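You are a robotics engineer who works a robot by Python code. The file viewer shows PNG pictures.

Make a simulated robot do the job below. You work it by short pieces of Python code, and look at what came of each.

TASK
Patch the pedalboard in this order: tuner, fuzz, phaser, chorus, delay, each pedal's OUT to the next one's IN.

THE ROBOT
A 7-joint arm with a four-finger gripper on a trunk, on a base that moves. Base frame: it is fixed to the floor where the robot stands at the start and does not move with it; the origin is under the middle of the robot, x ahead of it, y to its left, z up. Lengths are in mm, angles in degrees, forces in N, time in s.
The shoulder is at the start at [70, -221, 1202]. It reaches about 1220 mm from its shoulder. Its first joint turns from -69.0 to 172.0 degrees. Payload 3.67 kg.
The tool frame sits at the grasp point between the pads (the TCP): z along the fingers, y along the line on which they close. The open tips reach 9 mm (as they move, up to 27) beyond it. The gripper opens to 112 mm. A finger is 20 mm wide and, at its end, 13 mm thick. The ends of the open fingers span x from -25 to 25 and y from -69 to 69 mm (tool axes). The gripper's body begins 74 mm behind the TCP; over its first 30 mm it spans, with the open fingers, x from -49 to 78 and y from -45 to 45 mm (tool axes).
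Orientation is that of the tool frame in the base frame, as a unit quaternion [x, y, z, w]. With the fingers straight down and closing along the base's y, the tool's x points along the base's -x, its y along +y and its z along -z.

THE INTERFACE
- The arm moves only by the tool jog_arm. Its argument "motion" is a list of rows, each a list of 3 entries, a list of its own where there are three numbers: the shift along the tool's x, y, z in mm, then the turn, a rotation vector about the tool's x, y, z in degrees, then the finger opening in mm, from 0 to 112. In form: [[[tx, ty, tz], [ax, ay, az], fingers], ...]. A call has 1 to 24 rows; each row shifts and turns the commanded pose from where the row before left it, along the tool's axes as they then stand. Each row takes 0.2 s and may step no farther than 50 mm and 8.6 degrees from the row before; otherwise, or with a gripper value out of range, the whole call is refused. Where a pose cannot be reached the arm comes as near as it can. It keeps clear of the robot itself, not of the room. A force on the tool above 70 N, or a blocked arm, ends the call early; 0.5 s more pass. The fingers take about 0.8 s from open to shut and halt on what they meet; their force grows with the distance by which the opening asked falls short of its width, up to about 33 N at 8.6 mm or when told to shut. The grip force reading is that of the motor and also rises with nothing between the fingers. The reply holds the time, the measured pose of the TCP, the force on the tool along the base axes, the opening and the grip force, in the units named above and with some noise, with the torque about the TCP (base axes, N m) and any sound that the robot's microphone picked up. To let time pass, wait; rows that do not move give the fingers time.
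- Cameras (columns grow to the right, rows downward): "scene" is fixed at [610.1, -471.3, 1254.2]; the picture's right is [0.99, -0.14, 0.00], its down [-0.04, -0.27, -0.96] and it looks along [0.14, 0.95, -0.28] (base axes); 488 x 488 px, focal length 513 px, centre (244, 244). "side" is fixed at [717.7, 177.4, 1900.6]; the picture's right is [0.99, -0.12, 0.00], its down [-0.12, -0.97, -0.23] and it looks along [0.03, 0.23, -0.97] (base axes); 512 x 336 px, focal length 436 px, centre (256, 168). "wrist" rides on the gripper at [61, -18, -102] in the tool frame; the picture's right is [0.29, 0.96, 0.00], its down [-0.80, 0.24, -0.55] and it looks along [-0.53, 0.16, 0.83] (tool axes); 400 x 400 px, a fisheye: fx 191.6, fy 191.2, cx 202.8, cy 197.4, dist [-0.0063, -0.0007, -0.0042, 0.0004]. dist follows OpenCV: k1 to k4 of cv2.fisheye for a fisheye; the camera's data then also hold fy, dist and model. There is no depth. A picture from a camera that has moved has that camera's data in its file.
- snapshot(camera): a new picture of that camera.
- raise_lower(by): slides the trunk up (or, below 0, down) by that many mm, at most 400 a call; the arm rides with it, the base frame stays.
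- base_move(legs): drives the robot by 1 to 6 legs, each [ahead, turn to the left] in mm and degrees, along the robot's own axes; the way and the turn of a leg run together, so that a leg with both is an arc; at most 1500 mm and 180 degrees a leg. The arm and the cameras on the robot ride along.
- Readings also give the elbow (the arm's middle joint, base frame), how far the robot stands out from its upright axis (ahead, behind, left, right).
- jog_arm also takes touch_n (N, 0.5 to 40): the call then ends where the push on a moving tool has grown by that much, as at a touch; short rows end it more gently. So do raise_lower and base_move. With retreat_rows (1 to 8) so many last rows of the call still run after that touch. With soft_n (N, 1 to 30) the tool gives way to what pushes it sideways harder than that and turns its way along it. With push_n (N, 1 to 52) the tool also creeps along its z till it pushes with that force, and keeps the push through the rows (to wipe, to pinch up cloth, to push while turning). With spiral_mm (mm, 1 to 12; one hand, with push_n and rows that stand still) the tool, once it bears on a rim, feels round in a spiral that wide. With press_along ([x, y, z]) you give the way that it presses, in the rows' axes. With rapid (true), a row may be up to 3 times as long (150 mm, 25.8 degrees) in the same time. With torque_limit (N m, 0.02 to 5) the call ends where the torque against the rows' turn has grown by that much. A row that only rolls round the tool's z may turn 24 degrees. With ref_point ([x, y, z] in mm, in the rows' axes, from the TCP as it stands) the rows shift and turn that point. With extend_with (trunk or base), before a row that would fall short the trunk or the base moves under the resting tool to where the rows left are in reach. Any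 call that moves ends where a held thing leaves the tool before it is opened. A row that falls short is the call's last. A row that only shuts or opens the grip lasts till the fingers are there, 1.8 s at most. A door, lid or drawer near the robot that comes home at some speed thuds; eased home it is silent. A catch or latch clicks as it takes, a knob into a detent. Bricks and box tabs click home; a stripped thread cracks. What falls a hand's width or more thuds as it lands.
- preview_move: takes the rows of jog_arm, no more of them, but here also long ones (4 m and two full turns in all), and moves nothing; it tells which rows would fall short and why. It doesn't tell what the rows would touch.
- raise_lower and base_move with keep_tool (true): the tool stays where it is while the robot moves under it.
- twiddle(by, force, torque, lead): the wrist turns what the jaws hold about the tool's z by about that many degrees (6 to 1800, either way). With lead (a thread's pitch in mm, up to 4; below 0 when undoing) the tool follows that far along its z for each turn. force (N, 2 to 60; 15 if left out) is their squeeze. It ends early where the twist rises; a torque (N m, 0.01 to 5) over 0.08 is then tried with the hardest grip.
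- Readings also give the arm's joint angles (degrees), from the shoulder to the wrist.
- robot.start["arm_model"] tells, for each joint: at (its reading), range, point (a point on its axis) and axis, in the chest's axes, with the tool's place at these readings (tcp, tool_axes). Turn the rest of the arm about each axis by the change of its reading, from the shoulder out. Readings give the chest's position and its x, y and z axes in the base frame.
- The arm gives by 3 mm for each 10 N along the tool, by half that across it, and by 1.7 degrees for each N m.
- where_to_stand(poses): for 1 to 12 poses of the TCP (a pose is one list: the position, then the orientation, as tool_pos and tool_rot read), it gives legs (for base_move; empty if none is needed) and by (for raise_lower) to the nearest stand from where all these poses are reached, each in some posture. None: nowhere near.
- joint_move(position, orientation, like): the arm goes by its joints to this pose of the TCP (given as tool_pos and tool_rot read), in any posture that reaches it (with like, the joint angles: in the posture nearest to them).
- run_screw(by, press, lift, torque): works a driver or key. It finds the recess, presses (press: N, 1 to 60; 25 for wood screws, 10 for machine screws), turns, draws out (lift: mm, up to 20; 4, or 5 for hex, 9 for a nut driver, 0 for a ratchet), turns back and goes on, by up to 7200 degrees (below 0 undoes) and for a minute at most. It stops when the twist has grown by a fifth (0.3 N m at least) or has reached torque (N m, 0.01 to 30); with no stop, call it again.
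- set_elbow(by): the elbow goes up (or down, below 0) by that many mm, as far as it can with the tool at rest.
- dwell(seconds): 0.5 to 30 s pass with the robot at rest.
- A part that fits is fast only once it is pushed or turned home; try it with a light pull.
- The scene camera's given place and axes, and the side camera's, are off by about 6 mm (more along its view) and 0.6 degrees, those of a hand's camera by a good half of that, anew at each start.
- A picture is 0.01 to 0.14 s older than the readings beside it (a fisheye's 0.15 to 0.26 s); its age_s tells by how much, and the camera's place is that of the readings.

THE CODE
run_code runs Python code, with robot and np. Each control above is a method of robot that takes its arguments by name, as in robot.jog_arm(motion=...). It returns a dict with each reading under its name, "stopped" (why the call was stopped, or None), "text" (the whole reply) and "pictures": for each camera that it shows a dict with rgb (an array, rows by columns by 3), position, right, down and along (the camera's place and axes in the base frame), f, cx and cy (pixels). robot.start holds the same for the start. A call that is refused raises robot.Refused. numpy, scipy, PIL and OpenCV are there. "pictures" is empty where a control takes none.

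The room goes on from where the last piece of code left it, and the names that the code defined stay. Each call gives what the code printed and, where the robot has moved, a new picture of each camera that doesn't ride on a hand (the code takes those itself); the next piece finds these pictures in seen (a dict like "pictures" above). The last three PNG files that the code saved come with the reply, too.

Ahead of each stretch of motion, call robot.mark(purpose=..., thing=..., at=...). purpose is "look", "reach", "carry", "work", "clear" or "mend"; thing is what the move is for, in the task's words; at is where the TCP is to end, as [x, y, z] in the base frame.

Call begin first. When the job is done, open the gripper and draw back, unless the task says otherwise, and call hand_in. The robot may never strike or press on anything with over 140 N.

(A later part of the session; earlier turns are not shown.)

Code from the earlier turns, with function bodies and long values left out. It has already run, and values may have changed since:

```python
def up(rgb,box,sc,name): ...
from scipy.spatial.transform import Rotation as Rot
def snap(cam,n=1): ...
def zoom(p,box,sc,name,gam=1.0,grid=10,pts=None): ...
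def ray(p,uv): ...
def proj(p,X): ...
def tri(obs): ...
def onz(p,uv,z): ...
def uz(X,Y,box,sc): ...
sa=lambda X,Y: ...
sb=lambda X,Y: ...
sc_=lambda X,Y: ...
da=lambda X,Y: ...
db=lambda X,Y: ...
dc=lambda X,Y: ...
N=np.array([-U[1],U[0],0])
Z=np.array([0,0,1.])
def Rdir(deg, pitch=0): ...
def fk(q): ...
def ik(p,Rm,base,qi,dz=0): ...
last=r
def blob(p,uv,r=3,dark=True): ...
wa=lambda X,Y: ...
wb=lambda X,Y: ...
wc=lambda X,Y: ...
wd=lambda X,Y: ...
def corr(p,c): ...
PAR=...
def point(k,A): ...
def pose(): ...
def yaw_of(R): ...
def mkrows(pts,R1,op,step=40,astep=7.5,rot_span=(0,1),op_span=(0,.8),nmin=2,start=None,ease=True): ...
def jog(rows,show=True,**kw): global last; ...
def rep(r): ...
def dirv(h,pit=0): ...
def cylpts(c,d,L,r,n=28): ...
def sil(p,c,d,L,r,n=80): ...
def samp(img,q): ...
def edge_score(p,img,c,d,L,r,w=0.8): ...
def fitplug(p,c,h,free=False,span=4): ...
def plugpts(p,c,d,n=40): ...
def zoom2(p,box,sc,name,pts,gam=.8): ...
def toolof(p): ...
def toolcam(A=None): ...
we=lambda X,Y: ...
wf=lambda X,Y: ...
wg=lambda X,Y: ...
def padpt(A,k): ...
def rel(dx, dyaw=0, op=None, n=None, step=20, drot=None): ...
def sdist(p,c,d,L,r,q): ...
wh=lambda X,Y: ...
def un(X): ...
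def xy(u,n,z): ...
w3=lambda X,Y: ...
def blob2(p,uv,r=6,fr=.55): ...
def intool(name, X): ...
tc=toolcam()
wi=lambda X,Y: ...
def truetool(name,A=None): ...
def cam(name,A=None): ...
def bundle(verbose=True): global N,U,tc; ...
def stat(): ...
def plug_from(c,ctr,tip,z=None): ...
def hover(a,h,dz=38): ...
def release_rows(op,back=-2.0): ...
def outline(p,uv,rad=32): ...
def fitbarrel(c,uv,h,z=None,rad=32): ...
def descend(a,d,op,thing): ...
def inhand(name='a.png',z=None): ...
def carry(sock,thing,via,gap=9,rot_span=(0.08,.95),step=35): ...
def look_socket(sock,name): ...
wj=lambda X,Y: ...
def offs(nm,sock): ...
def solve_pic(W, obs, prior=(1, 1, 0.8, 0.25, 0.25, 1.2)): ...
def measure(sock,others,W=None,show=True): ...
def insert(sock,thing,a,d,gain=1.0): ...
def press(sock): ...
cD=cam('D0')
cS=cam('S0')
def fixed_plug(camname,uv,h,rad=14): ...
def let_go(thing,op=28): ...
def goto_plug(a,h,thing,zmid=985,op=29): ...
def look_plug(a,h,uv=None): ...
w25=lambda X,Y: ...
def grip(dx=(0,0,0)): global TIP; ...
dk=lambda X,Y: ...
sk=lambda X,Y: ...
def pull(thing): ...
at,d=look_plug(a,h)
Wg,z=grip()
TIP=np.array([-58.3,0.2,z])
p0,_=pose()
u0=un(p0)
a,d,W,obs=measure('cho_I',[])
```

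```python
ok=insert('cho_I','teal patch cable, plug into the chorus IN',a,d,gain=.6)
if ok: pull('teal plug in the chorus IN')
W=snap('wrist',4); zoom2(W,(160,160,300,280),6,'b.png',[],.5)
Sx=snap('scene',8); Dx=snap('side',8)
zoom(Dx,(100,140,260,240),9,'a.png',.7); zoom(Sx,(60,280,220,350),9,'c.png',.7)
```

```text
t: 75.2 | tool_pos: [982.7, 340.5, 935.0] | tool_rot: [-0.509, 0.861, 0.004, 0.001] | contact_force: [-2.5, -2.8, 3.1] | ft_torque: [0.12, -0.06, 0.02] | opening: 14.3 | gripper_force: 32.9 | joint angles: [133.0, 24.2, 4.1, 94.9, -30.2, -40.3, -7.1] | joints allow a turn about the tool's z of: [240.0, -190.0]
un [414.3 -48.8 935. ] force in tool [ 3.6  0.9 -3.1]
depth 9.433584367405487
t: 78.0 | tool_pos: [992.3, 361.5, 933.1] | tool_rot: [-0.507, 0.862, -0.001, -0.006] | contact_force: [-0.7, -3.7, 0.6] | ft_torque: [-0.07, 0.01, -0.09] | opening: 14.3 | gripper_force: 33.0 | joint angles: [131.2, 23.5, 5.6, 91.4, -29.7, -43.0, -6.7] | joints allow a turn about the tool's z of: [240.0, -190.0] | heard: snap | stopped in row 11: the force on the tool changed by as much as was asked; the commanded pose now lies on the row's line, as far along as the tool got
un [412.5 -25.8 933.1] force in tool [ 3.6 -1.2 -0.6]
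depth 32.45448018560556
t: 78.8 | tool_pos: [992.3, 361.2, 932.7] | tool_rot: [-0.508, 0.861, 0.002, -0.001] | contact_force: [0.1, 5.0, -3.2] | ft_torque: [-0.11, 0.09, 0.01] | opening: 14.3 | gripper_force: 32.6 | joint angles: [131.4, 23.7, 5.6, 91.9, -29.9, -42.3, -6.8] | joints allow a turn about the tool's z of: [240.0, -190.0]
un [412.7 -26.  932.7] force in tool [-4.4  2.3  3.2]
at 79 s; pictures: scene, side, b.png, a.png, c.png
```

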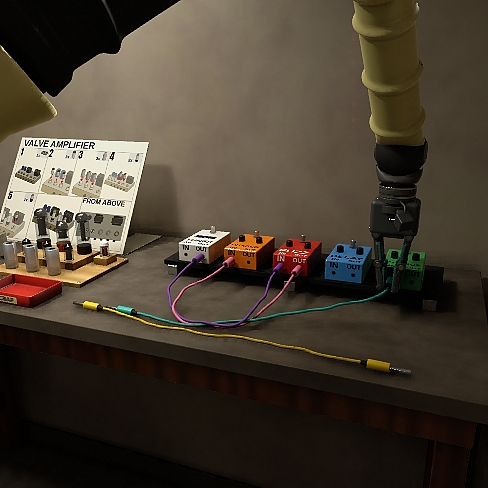

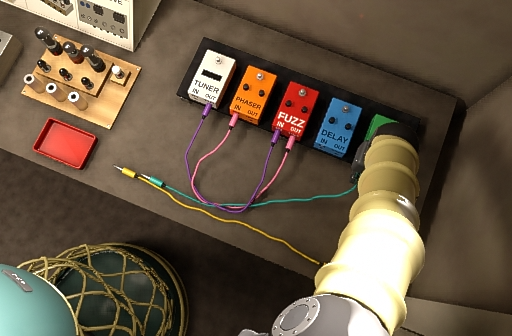

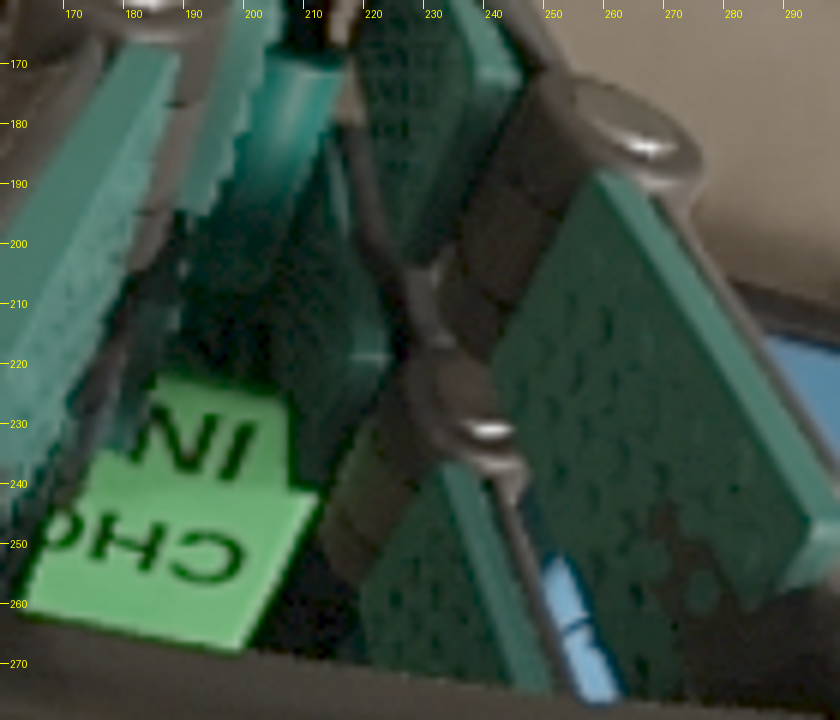

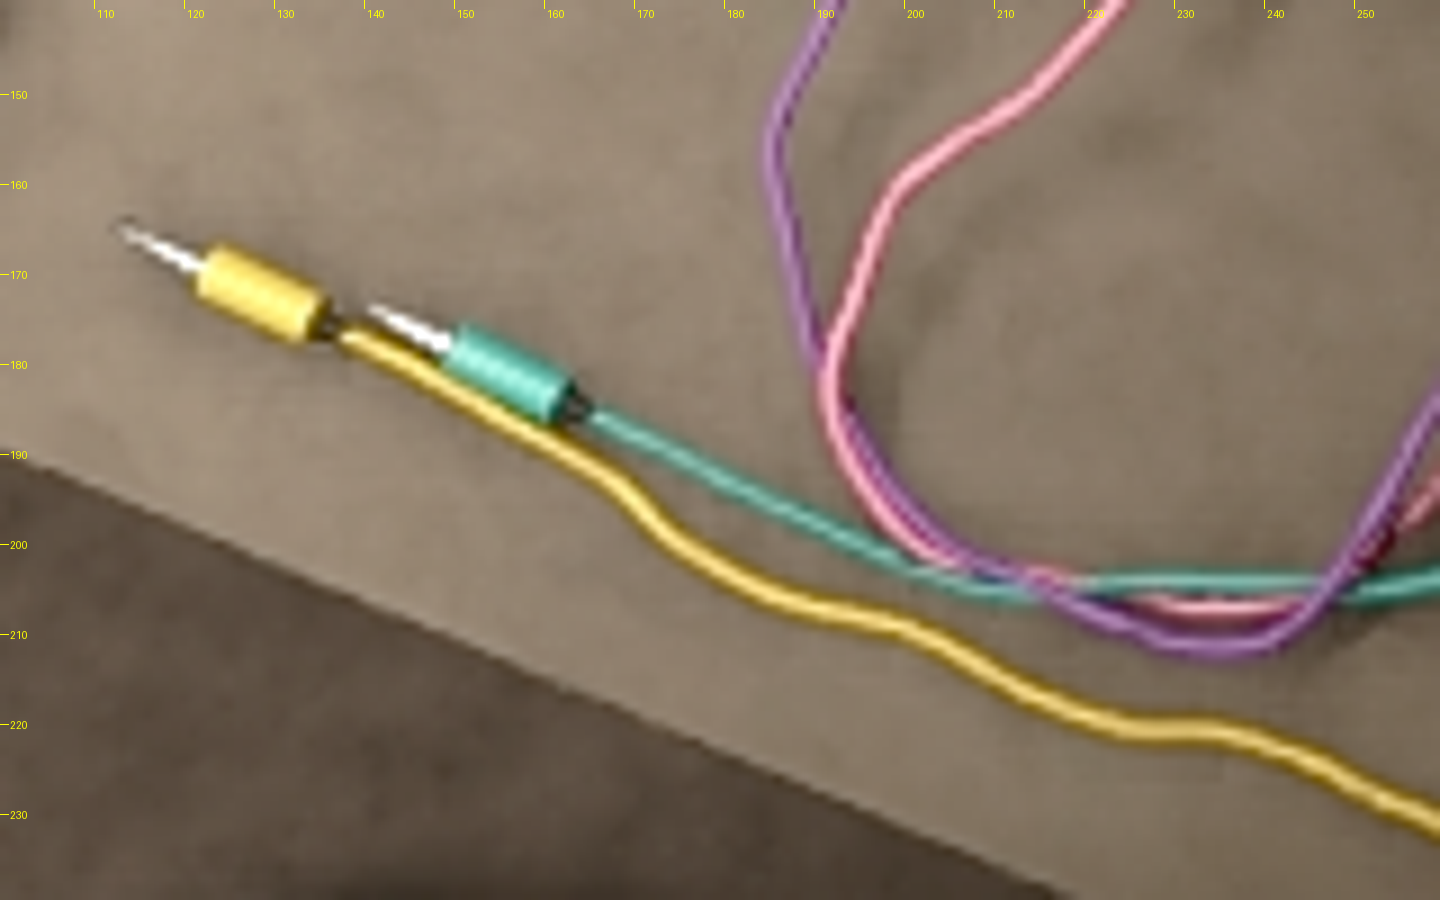

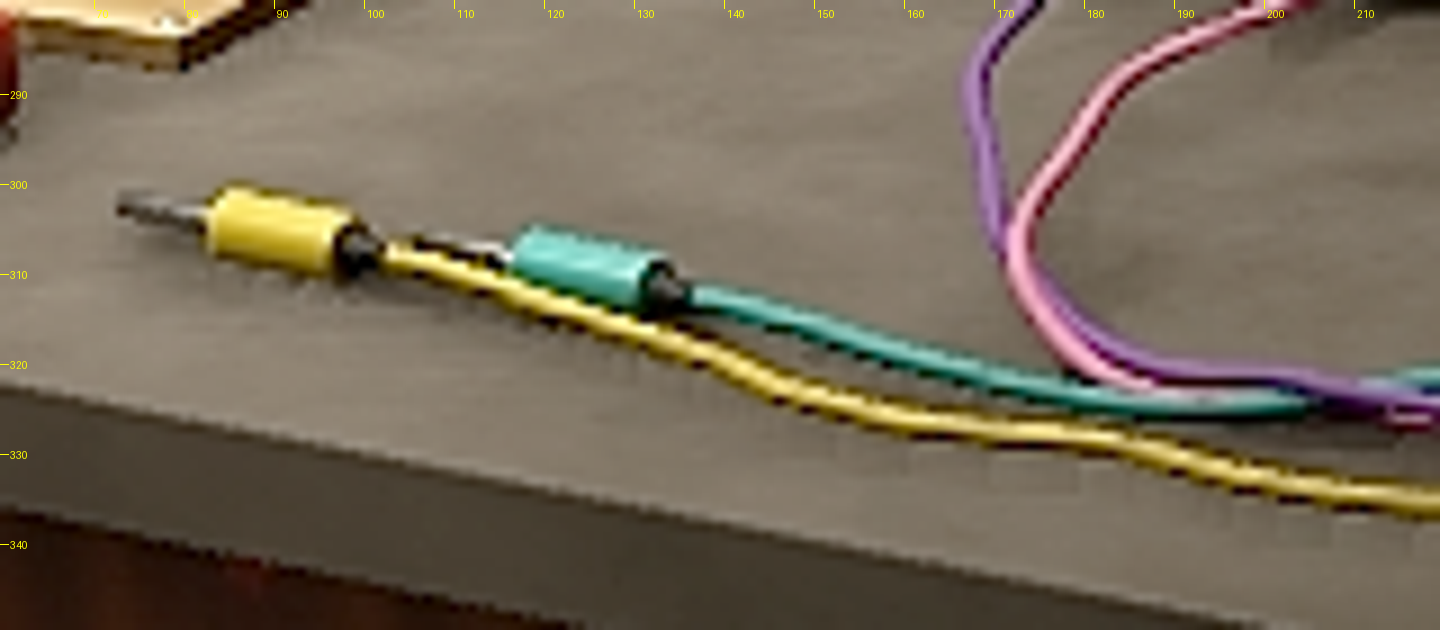

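```python
dl=lambda X,Y:uz(X,Y,(100,140),9); sl_=lambda X,Y:uz(X,Y,(60,280),9)
a,h,l=plug_from(cD,dl(508,373),dl(365,303)); print(a,h,l,un(a))
print(tri([(cD,dl(508,373)),(cS,sl_(590,270))]))
ys=[sl_(*q) for q in [(390,256),(450,270),(520,297),(600,322),(700,350),(780,390),(900,420)]]
ys=np.array(ys); ysd=np.stack([np.interp(np.linspace(0,6,200),np.arange(7),ys[:,k]) for k in (0,1)],1)
for q in [(380,348),(430,378),(490,412),(550,443),(615,482),(680,545)]:
    res=[tri([(cD,dl(*q)),(cS,y)]) for y in ysd]; X,e=min(res,key=lambda t:t[1][0]); Rr=Rdir(h); print(un(X),e,Rr.inv().apply(X-a))
```

```text
[511.5 410.2 867.6] 147.27668804046263 43.78106210694215 [ -31.6 -216.4  867.6]
(array([511.4, 410.1, 867.9]), [0.1, 0.1])
[ -66.7 -223.1  866.2] [0.1, 0.1] [-34.6   9.    1.4]
[ -50.9 -225.3  865.4] [0.0, 0.0] [-18.8  10.2   2.2]
[ -32.7 -227.5  864. ] [0.1, 0.1] [-0.4 11.2  3.6]
[ -14.5 -229.   862.8] [0.1, 0.1] [17.8 11.5  4.8]
[   6.  -231.9  862. ] [0.1, 0.1] [38.5 13.   5.6]
[  29.2 -240.8  862. ] [0.1, 0.1] [62.2 20.4  5.6]
at 79 s; pictures: none, as the robot has not moved
```

```python
let_go('teal plug in the chorus IN',op=24)
goto_plug(a,h,'teal patch cable, left plug',op=24,zmid=980)
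at,d=look_plug(a,h)
```

```text
16
t: 83.4 | tool_pos: [521.6, 403.5, 922.2] | tool_rot: [0.96, -0.282, 0.004, 0.0] | contact_force: [0.7, -0.1, 0.9] | ft_torque: [-0.04, 0.0, 0.0] | opening: 24.0 | gripper_force: 0.1 | joint angles: [140.8, -0.3, 28.0, 131.8, -55.9, -21.2, -25.2] | joints allow a turn about the tool's z of: [120.0, -160.0]
[507.3 411.2 867.6] 148.90387710753333 [28.7  6.7] tool [-15.5   1.7  55.5] [-100.     2.7   -0.6]
at 83 s; pictures: scene, side, a.png, b.png
```

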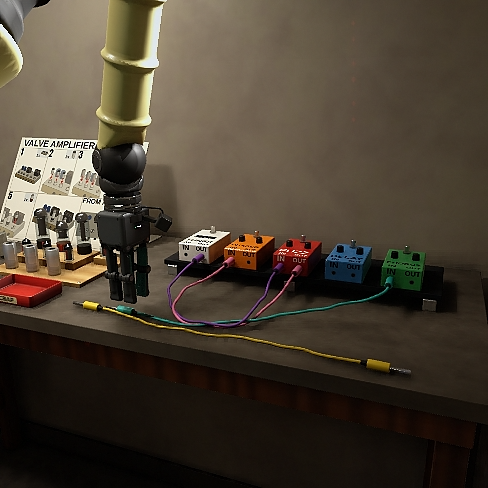

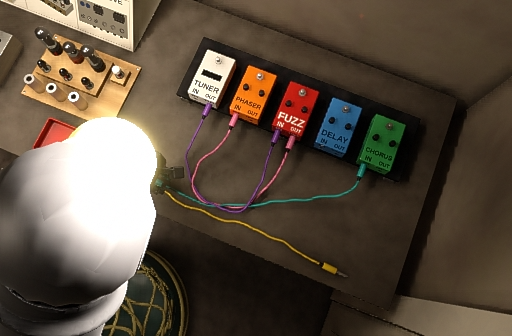

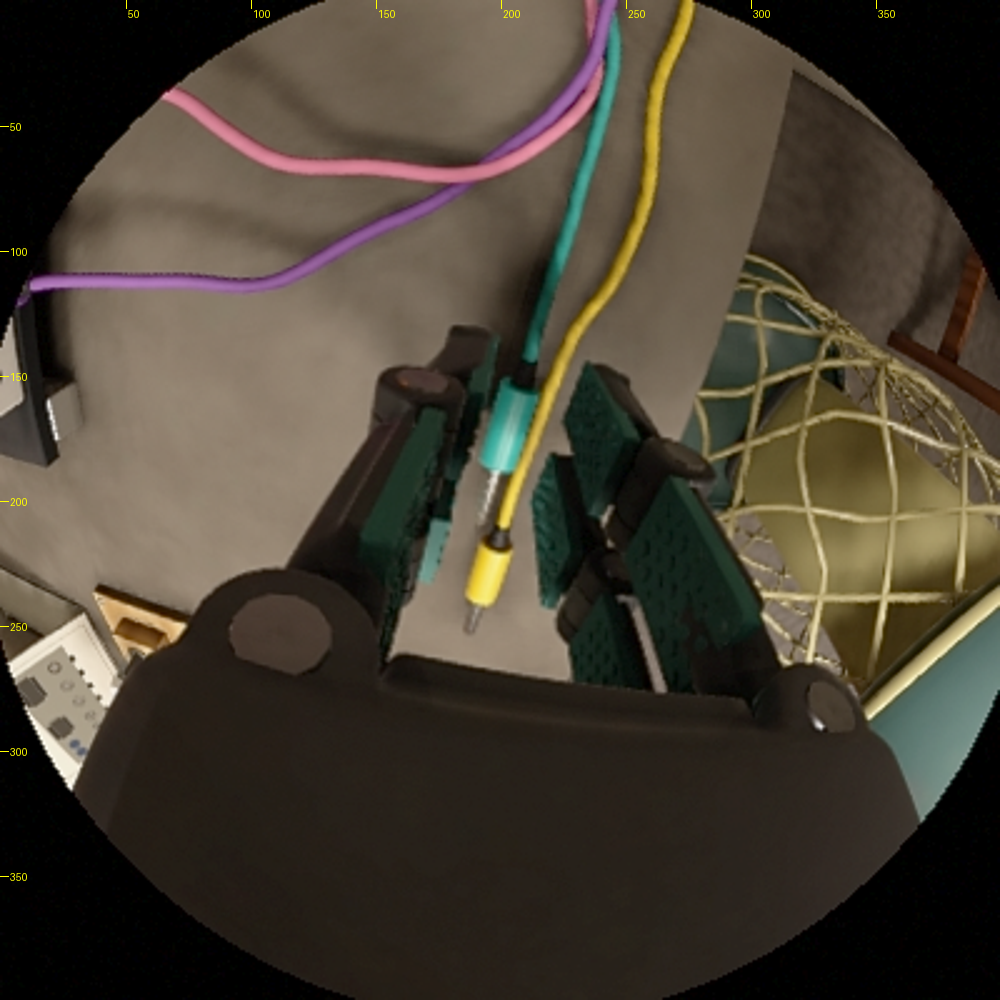

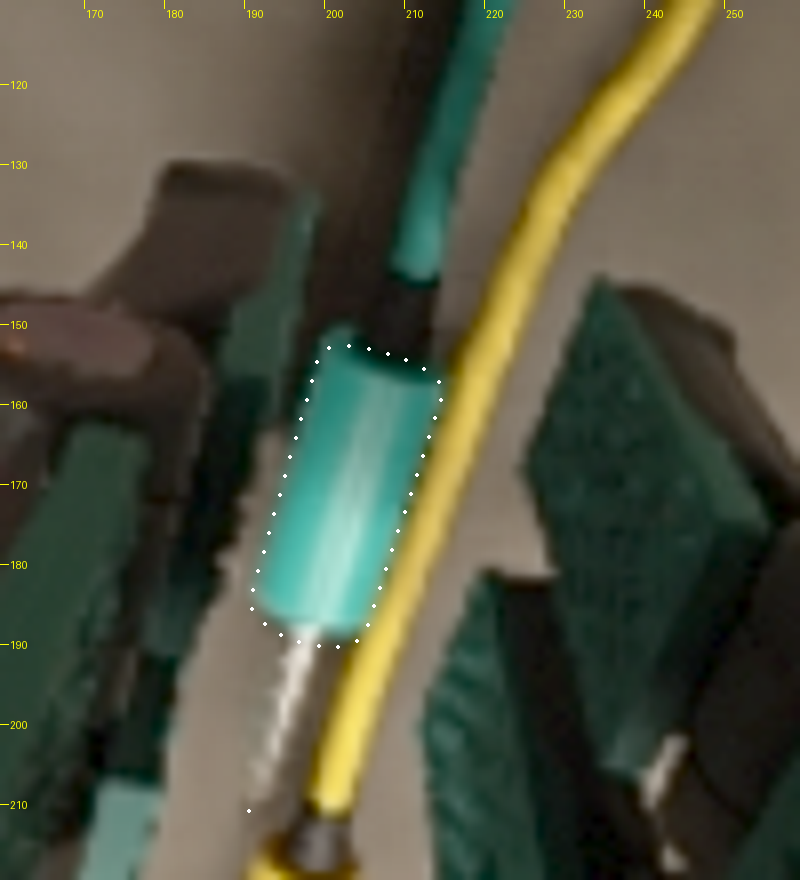

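```python
GZ=28.5
descend(np.array([-14.3,1.4,55.0]),np.array([-100,1.5,0]),21,'teal patch cable, left plug')
GZ=21.2
W=inhand(); stat()
```

```text
t: 84.4 | tool_pos: [517.9, 403.9, 895.5] | tool_rot: [0.962, -0.274, 0.002, 0.001] | contact_force: [-0.5, 0.4, -0.2] | ft_torque: [-0.02, 0.01, 0.0] | opening: 20.8 | gripper_force: 0.1 | joint angles: [138.8, -3.0, 26.6, 131.5, -58.7, -18.0, -22.8] | joints allow a turn about the tool's z of: [100.0, -160.0]
z 29.10504516616254
[ 0.1 -1.5 29.1] 177.24367458876503 [37.4  7.2]
un [ -22.9 -218.8  895.5] force in tool [-0.6 -0.1  0.2]
at 84 s; pictures: scene, side, a.png
```

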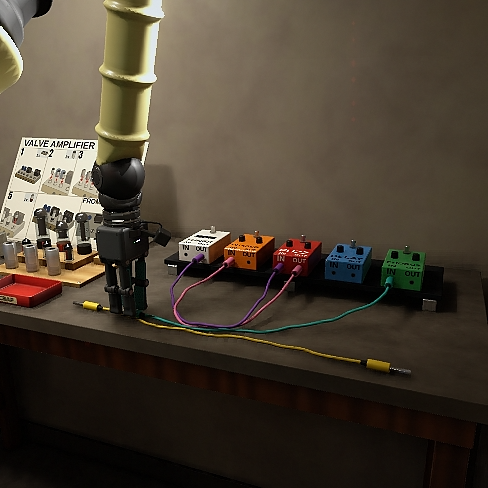

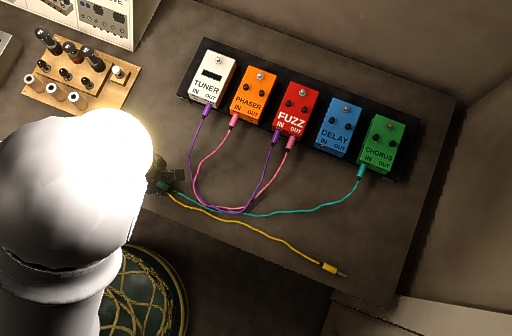

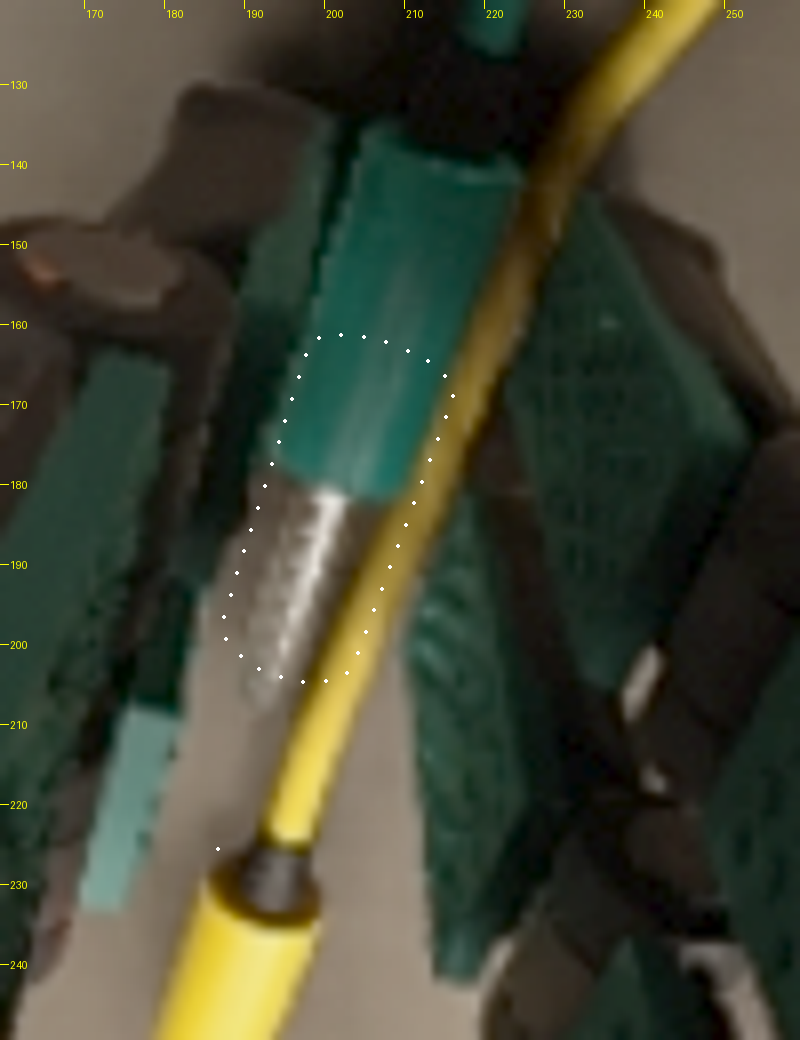

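```python
for q in [(190,178),(187,165),(193,190)]: print(un(onz(cD,q,872)))
p,R=pose(); robot.mark(purpose='work',thing='teal left plug, slid clear of the yellow lead',at=[float(x) for x in p+R.apply([19,-24,0])])
rows=mkrows([[15,-1.5,0],[19,-9,0],[19,-24,0]],Rot.identity(),20.8,step=9,start=(np.zeros(3),Rot.identity()))
jog(rows); W=inhand(); stat()
zoom(W,(100,40,330,280),4,'b.png',.6)
```

```text
[  42.3 -179.3  872. ]
[  22.4 -152.7  872. ]
[  60.9 -203.3  872. ]
t: 85.9 | tool_pos: [548.9, 415.2, 901.0] | tool_rot: [0.962, -0.273, 0.001, 0.002] | contact_force: [1.1, -1.2, 9.9] | ft_torque: [-0.12, 0.14, 0.01] | opening: 20.8 | gripper_force: 0.1 | joint angles: [137.2, 1.4, 26.2, 128.8, -57.9, -22.1, -27.7] | joints allow a turn about the tool's z of: [130.0, -160.0]
z 32.36661061501911
[-15.1  -0.3  32.4] 178.64417221176893 [70.7  5.8]
un [  -1.3 -193.8  901. ] force in tool [ 1.6  0.5 -9.9]
at 86 s; pictures: scene, side, a.png, b.png
```

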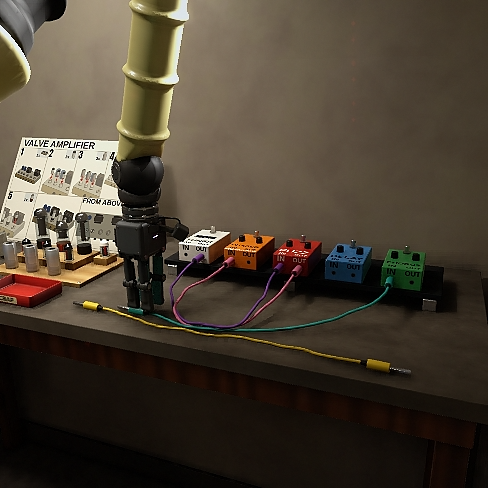

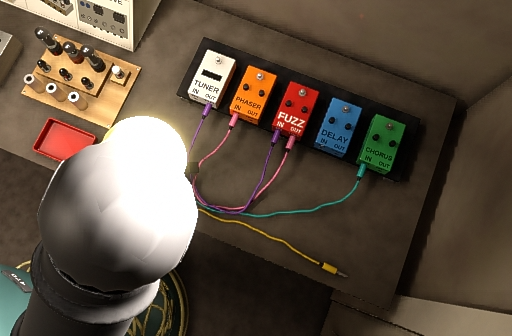

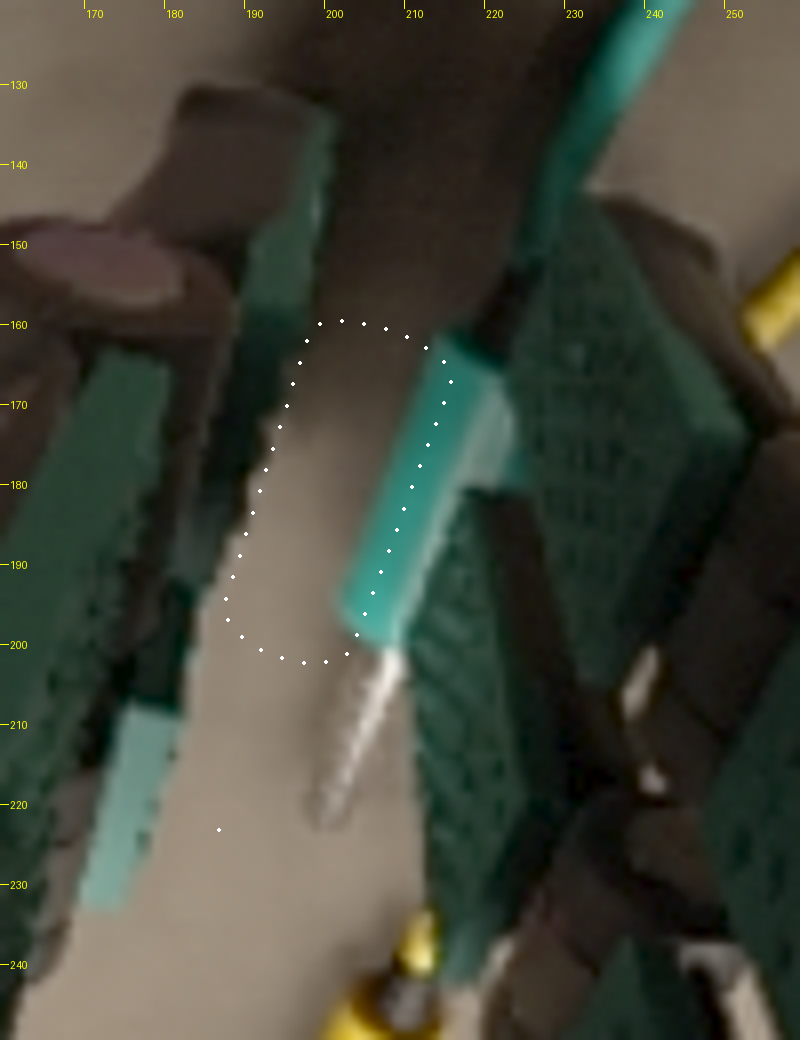

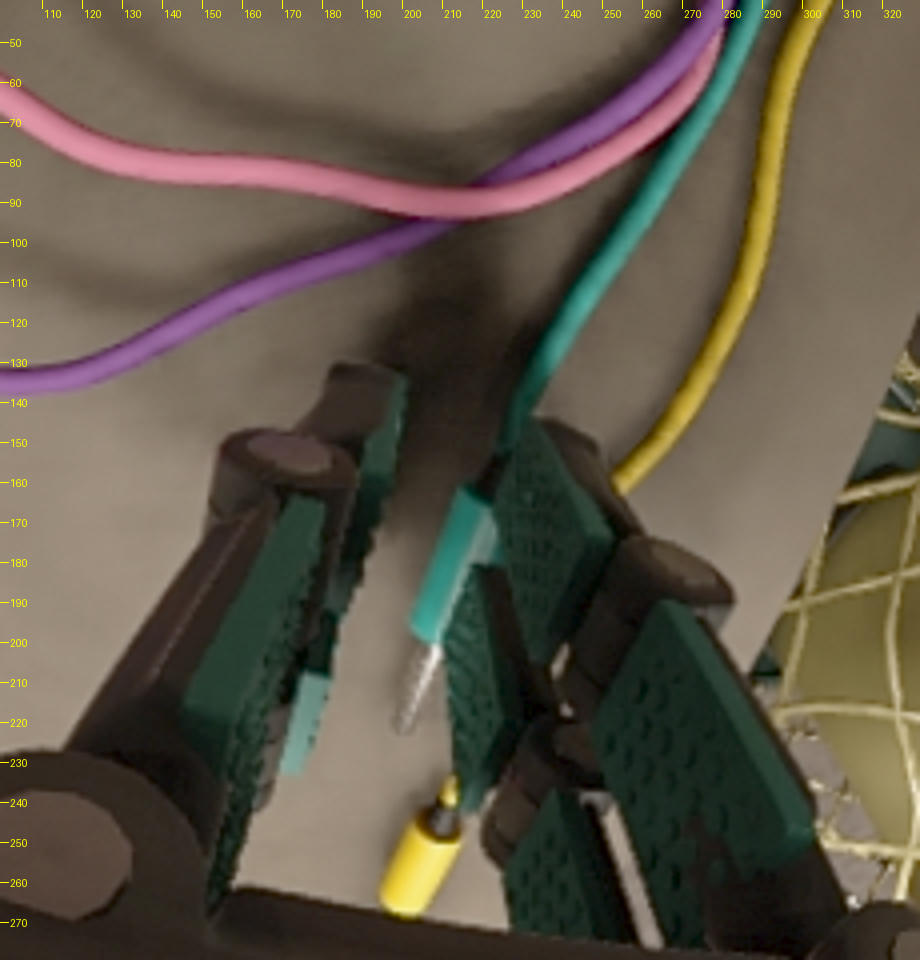

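```python
c=corr(W,PAR['wrist']); tp,tR=toolof(W)
for nm,q,z in [('teal tip',uz(328,828,(160,120),8),867.6),('teal base',uz(378,648,(160,120),8),867.6),('yel',uz(625,485,(100,40),4),863),('yel',uz(700,405,(100,40),4),862.5),('yelrel',uz(445,805,(100,40),4),867.5)]:
    print(nm,tR.inv().apply(onz(c,q,z)-tp),un(onz(c,q,z)))
p,R=pose(); robot.mark(purpose='mend',thing='teal left plug, fingertip lifted off the barrel',at=[float(x) for x in p+Z*5])
jog([[[0,0,-3],[0,0,0],20.8]]*3); stat()
W=snap('wrist',4); zoom(W,(130,80,300,280),6,'b.png',.6)
Sx=snap('scene',8); zoom(Sx,(60,270,220,350),9,'c.png',.7)
```

```text
teal tip [-54.4  11.7  32.2] [ -56.  -204.8  867.6]
teal base [-29.    9.6  32.3] [ -30.6 -203.9  867.6]
yel [15.  36.2 37.1] [  12.3 -232.3  863. ]
yel [35.4 44.  37.8] [  32.3 -241.   862.5]
yelrel [-74.2  28.1  32.3] [ -76.5 -220.4  867.5]
t: 87.0 | tool_pos: [547.2, 414.8, 906.6] | tool_rot: [0.962, -0.274, 0.003, 0.001] | contact_force: [0.2, -0.7, 1.0] | ft_torque: [-0.02, 0.01, 0.02] | opening: 20.8 | gripper_force: 0.0 | joint angles: [138.0, 1.6, 26.5, 129.1, -57.6, -22.4, -27.7] | joints allow a turn about the tool's z of: [130.0, -160.0]
un [  -2.6 -195.   906.6] force in tool [ 0.5  0.5 -1. ]
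at 87 s; pictures: scene, side, b.png, c.png
```

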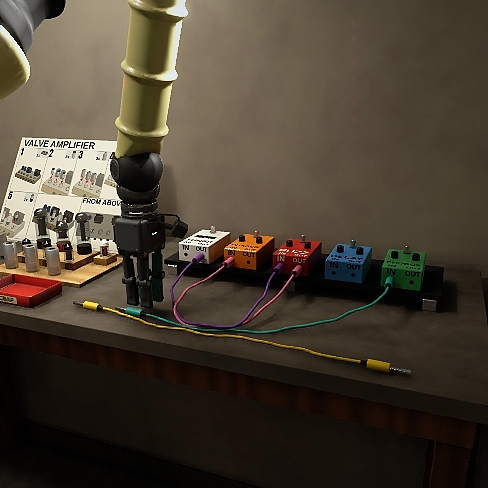

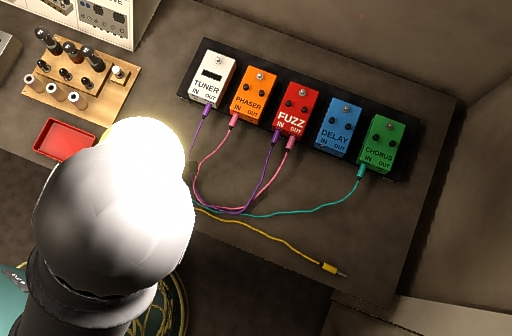

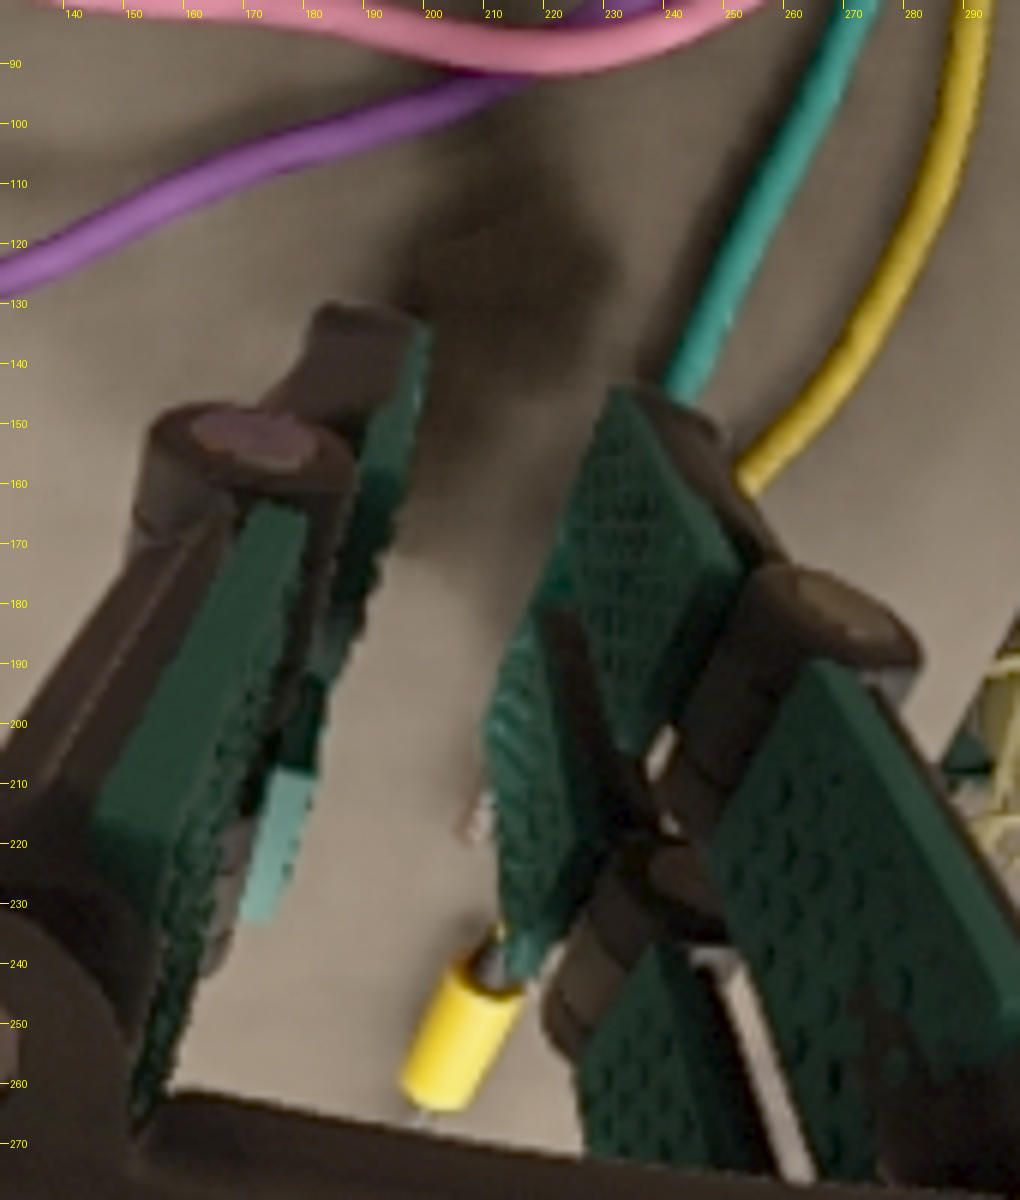

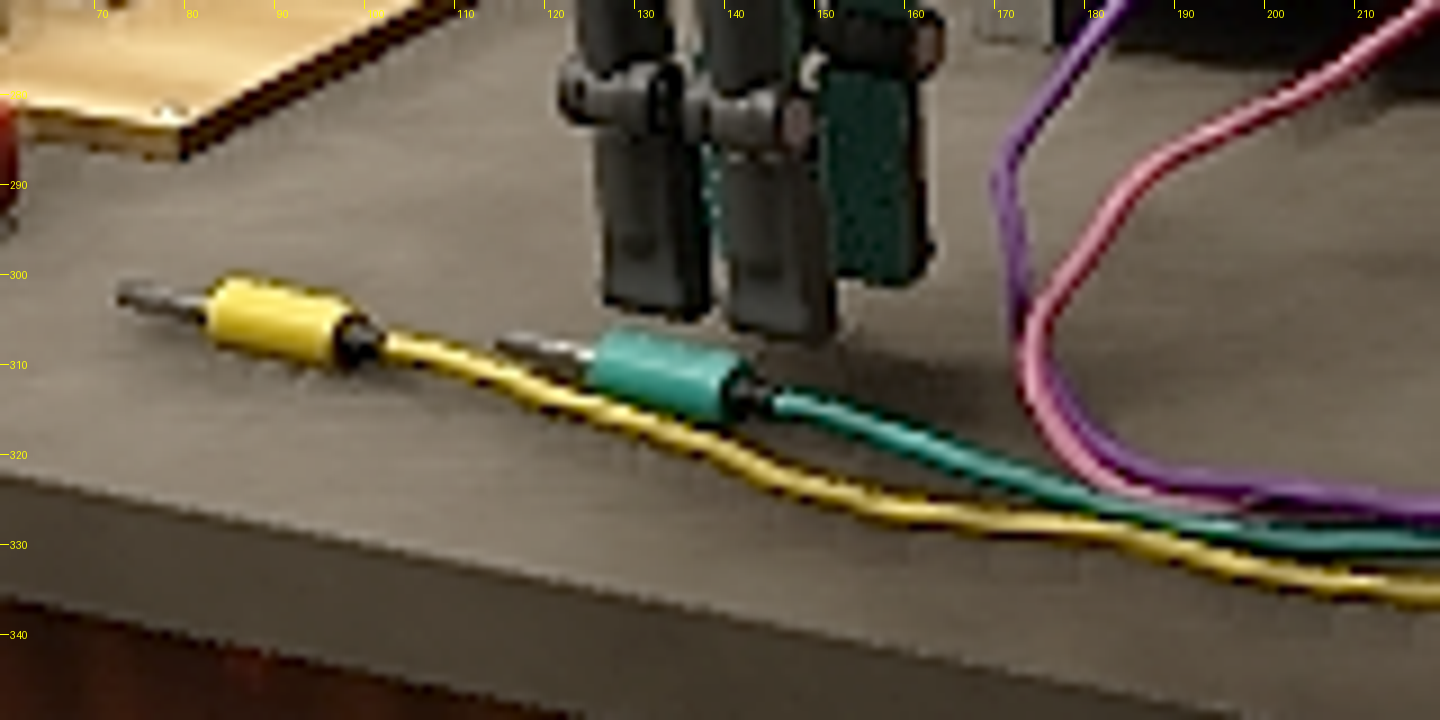

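```python
sm=lambda X,Y:uz(X,Y,(60,270),9)
c=corr(W,PAR['wrist'])
print('tip wrist',un(onz(c,uz(470,838,(130,80),6),867.6)),'scene',un(onz(cS,sm(497,343),867.6)),'ctr scene',un(onz(cS,sm(667,376),867.6)),'rel',un(onz(cS,sm(775,402),867.6)))
cc=dict(cS); cc['rgb']=Sx['rgb']; a,h,ex,q=fitbarrel(cc,sm(660,376),149,rad=14); print(a,h,ex,un(a))
print('yellow',[un(onz(cS,sm(*q),z)) for q,z in [((560,398),864),((640,425),863.2),((720,452),862.8),((800,485),862.8)]])
print('teal cable wrist',un(onz(c,uz(685,395,(130,80),6),866)),un(onz(c,uz(760,200,(130,80),6),864)))
```

```text
tip wrist [ -56.5 -211.7  867.6] scene [ -54.7 -215.6  867.6] ctr scene [ -13.1 -217.1  867.6] rel [  13.9 -220.1  867.6]
[525.5 404.8 867.6] 142.12036390533189 [30.2  5.7] [ -16.7 -214.3  867.6]
yellow [array([ -31.9, -227.3,  864. ]), array([ -10.7, -231. ,  863.2]), array([  10.5, -235.3,  862.8]), array([  33.1, -242.6,  862.8])]
teal cable wrist [  19.9 -220.   866. ] [  47.2 -221.5  864. ]
at 87 s; pictures: none, as the robot has not moved
```

```python
a=xy(-12,-216.3,867.6); h=146.
Rt=Rdir(h)*Rot.from_euler('x',-7,degrees=True)
tgt=a-Rt.apply([-13,0,37]); print(un(tgt))
robot.mark(purpose='reach',thing='teal patch cable, left plug',at=[float(x) for x in a-Rt.apply([-13,0,23.5])])
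jog(mkrows([tgt],Rt,20.8,step=8,astep=3))
def look_plug2(a,h):
    W=snap('wrist',4); c=corr(W,PAR['wrist']); tp,tR=toolof(W)
    zoom2(W,(160,120,260,250),8,'b.png',plugpts(c,a,dirv(h)),.6); return W,c,tp,tR
W,c,tp,tR=look_plug2(a,h); print(tR.inv().apply(a-tp),tp,last['tool_pos'])
```

```text
[   1.3 -212.9  904.3]
t: 88.0 | tool_pos: [542.5, 396.6, 904.4] | tool_rot: [0.955, -0.292, -0.021, 0.055] | contact_force: [1.2, 0.0, 0.1] | ft_torque: [-0.03, 0.01, 0.01] | opening: 20.8 | gripper_force: 0.1 | joint angles: [134.9, 7.1, 29.0, 128.1, -52.3, -30.2, -32.2] | joints allow a turn about the tool's z of: [140.0, -160.0]
[-13.9  -0.2  37.4] [542.7 396.3 904.6] [542.5, 396.6, 904.4]
at 88 s; pictures: scene, side, b.png
```

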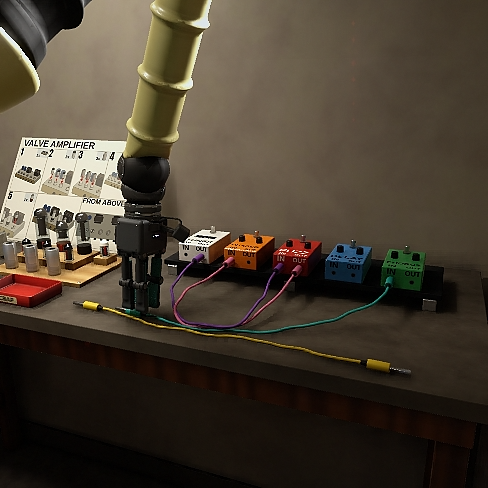

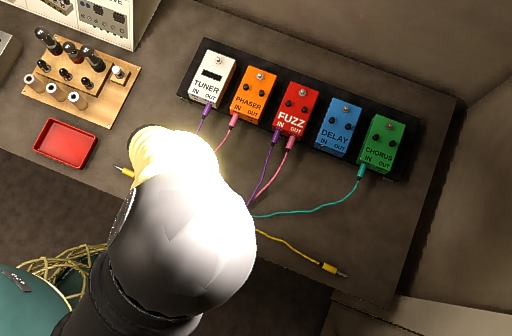

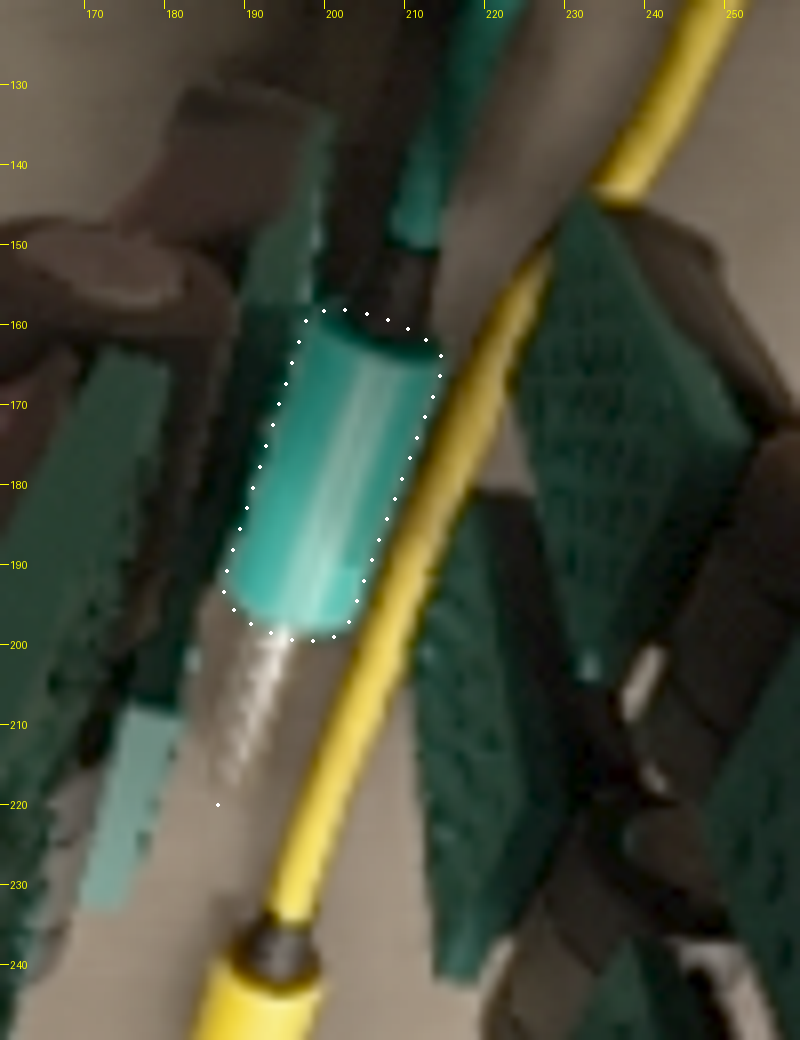

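```python
r=jog([[[0,0,4],[0,0,0],20.8]]*2+[[[0,0,1.5],[0,0,0],20.8]]*5,touch_n=2.5); stat()
W,c,tp,tR=look_plug2(a,h); print(tR.inv().apply(a-tp),tp,last['tool_pos'])
```

```text
t: 90.2 | tool_pos: [540.6, 395.3, 890.4] | tool_rot: [0.955, -0.292, -0.022, 0.056] | contact_force: [0.1, -0.1, -0.3] | ft_torque: [0.02, 0.07, 0.01] | opening: 20.8 | gripper_force: 0.0 | joint angles: [133.8, 5.7, 28.0, 128.1, -53.2, -28.2, -31.3] | joints allow a turn about the tool's z of: [140.0, -160.0] | stopped in row 7: the force on the tool changed by as much as was asked; the commanded pose now lies on the row's line, as far along as the tool got
un [   1.1 -215.3  890.4] force in tool [ 0.1 -0.   0.3]
[-11.5  -0.9  23.2] [539.4 395.8 890.7] [540.6, 395.3, 890.4]
at 90 s; pictures: scene, side, b.png
```

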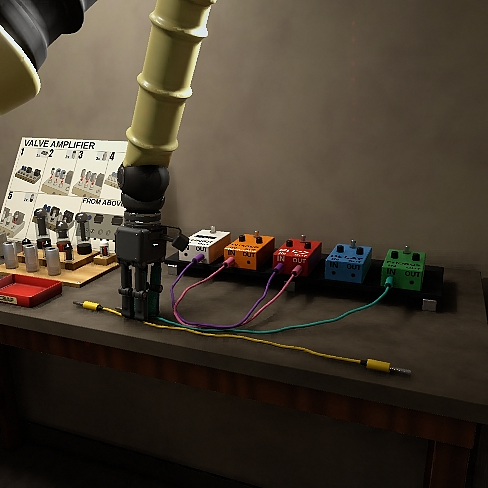

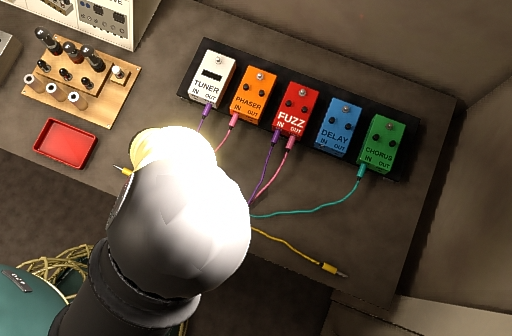

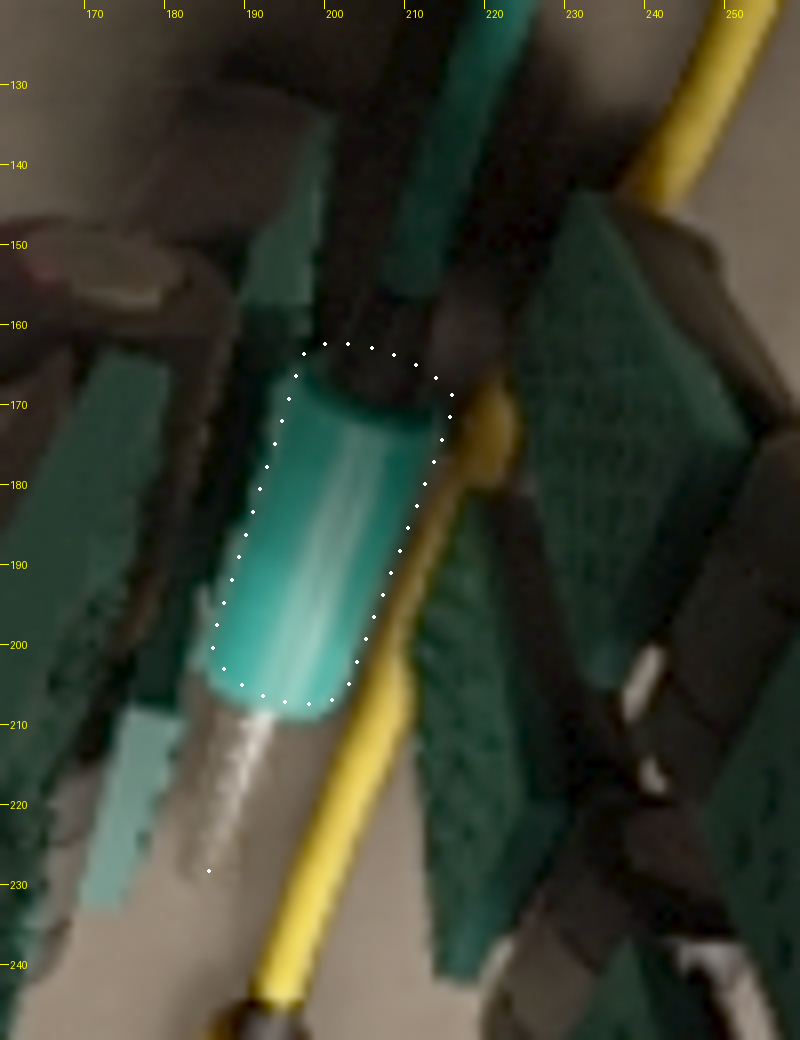

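```python
jog([[[0,0,0],[0,0,0],0]]); stat()
Wg,c,tp,tR=look_plug2(a,h); print(tR.inv().apply(a-tp),tp,last['tool_pos'])
```

```text
t: 90.8 | tool_pos: [540.8, 395.2, 890.3] | tool_rot: [0.955, -0.292, -0.022, 0.056] | contact_force: [-0.6, -1.0, 0.3] | mean force: [-0.01, 0.31, 0.44] | ft_torque: [0.0, 0.04, -0.02] | opening: 14.1 | gripper_force: 33.1 | joint angles: [133.7, 5.7, 28.0, 128.1, -53.2, -28.2, -31.4] | joints allow a turn about the tool's z of: [140.0, -160.0]
un [   1.3 -215.3  890.3] force in tool [ 0.1  1.2 -0.2]
[-11.7  -0.8  23.1] [539.6 395.7 890.5] [540.8, 395.2, 890.3]
at 91 s; pictures: scene, side, b.png
```

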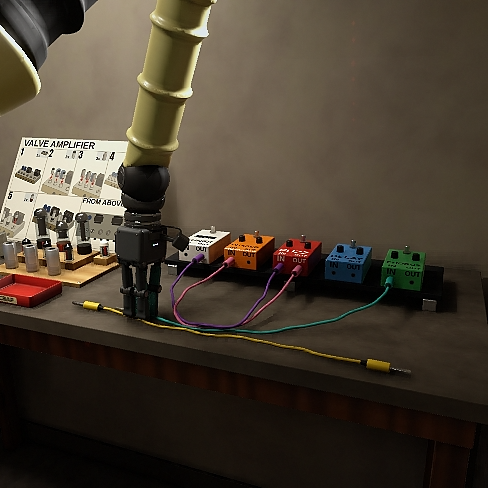

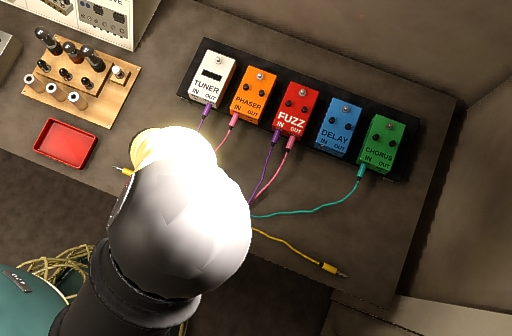

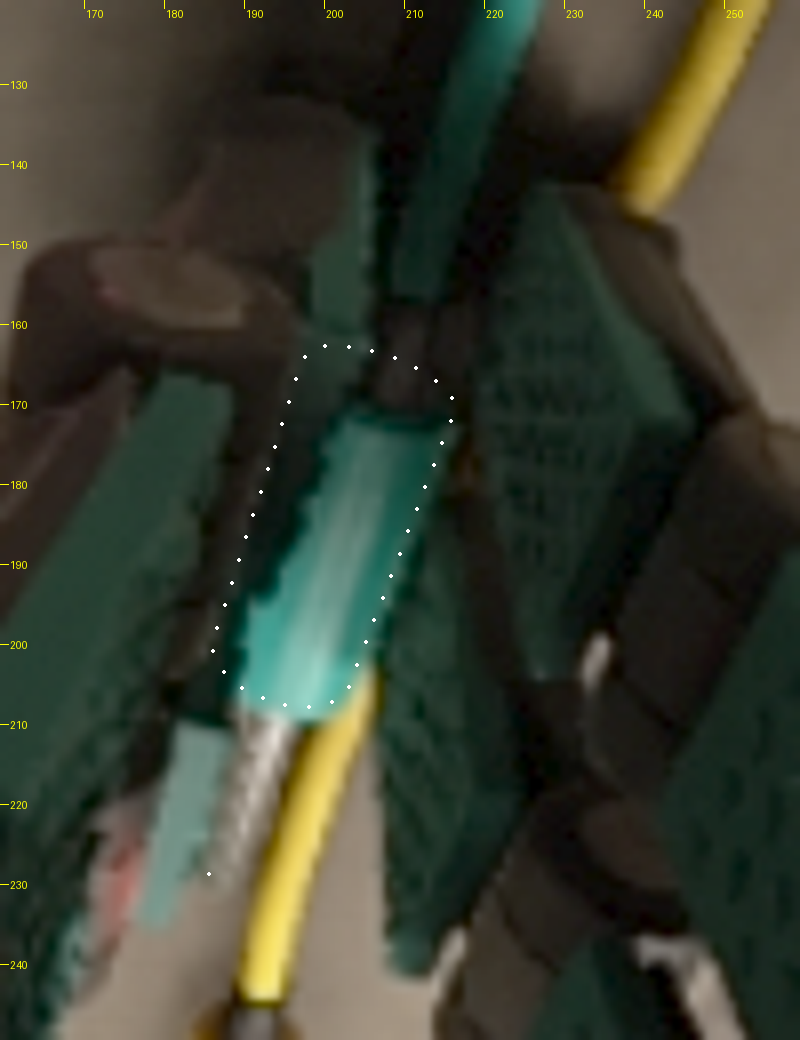

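```python
TIP=np.array([-59.8,0.2,23.0])
so=point('pha_O',PAR); robot.mark(purpose='carry',thing='teal patch cable, plug to the phaser OUT',at=[float(x) for x in so-N*68+Z*23])
p0,R0=pose(); u0=un(p0)
jog(mkrows([xy(u0[0]+1,u0[1]+6,u0[2]+28)],Rdir(145),0,step=12,astep=3)); stat()
W=snap('wrist',4); zoom2(W,(130,80,300,280),5,'b.png',[proj(tc,[x,TIP[1],TIP[2]]) for x in (TIP[0],TIP[0]+10,TIP[0]+20)],.6)
Sx=snap('scene',8); zoom(Sx,(60,270,220,350),8,'c.png',.7)
```

```text
t: 91.9 | tool_pos: [545.4, 400.2, 918.5] | tool_rot: [0.954, -0.301, 0.002, 0.0] | contact_force: [0.1, 0.1, -0.7] | ft_torque: [0.01, -0.01, 0.01] | opening: 14.1 | gripper_force: 33.0 | joint angles: [140.3, 1.6, 25.9, 131.2, -56.0, -21.5, -25.8] | joints allow a turn about the tool's z of: [130.0, -160.0]
un [   2.9 -208.7  918.5] force in tool [ 0.  -0.1  0.7]
at 92 s; pictures: scene, side, b.png, c.png
```

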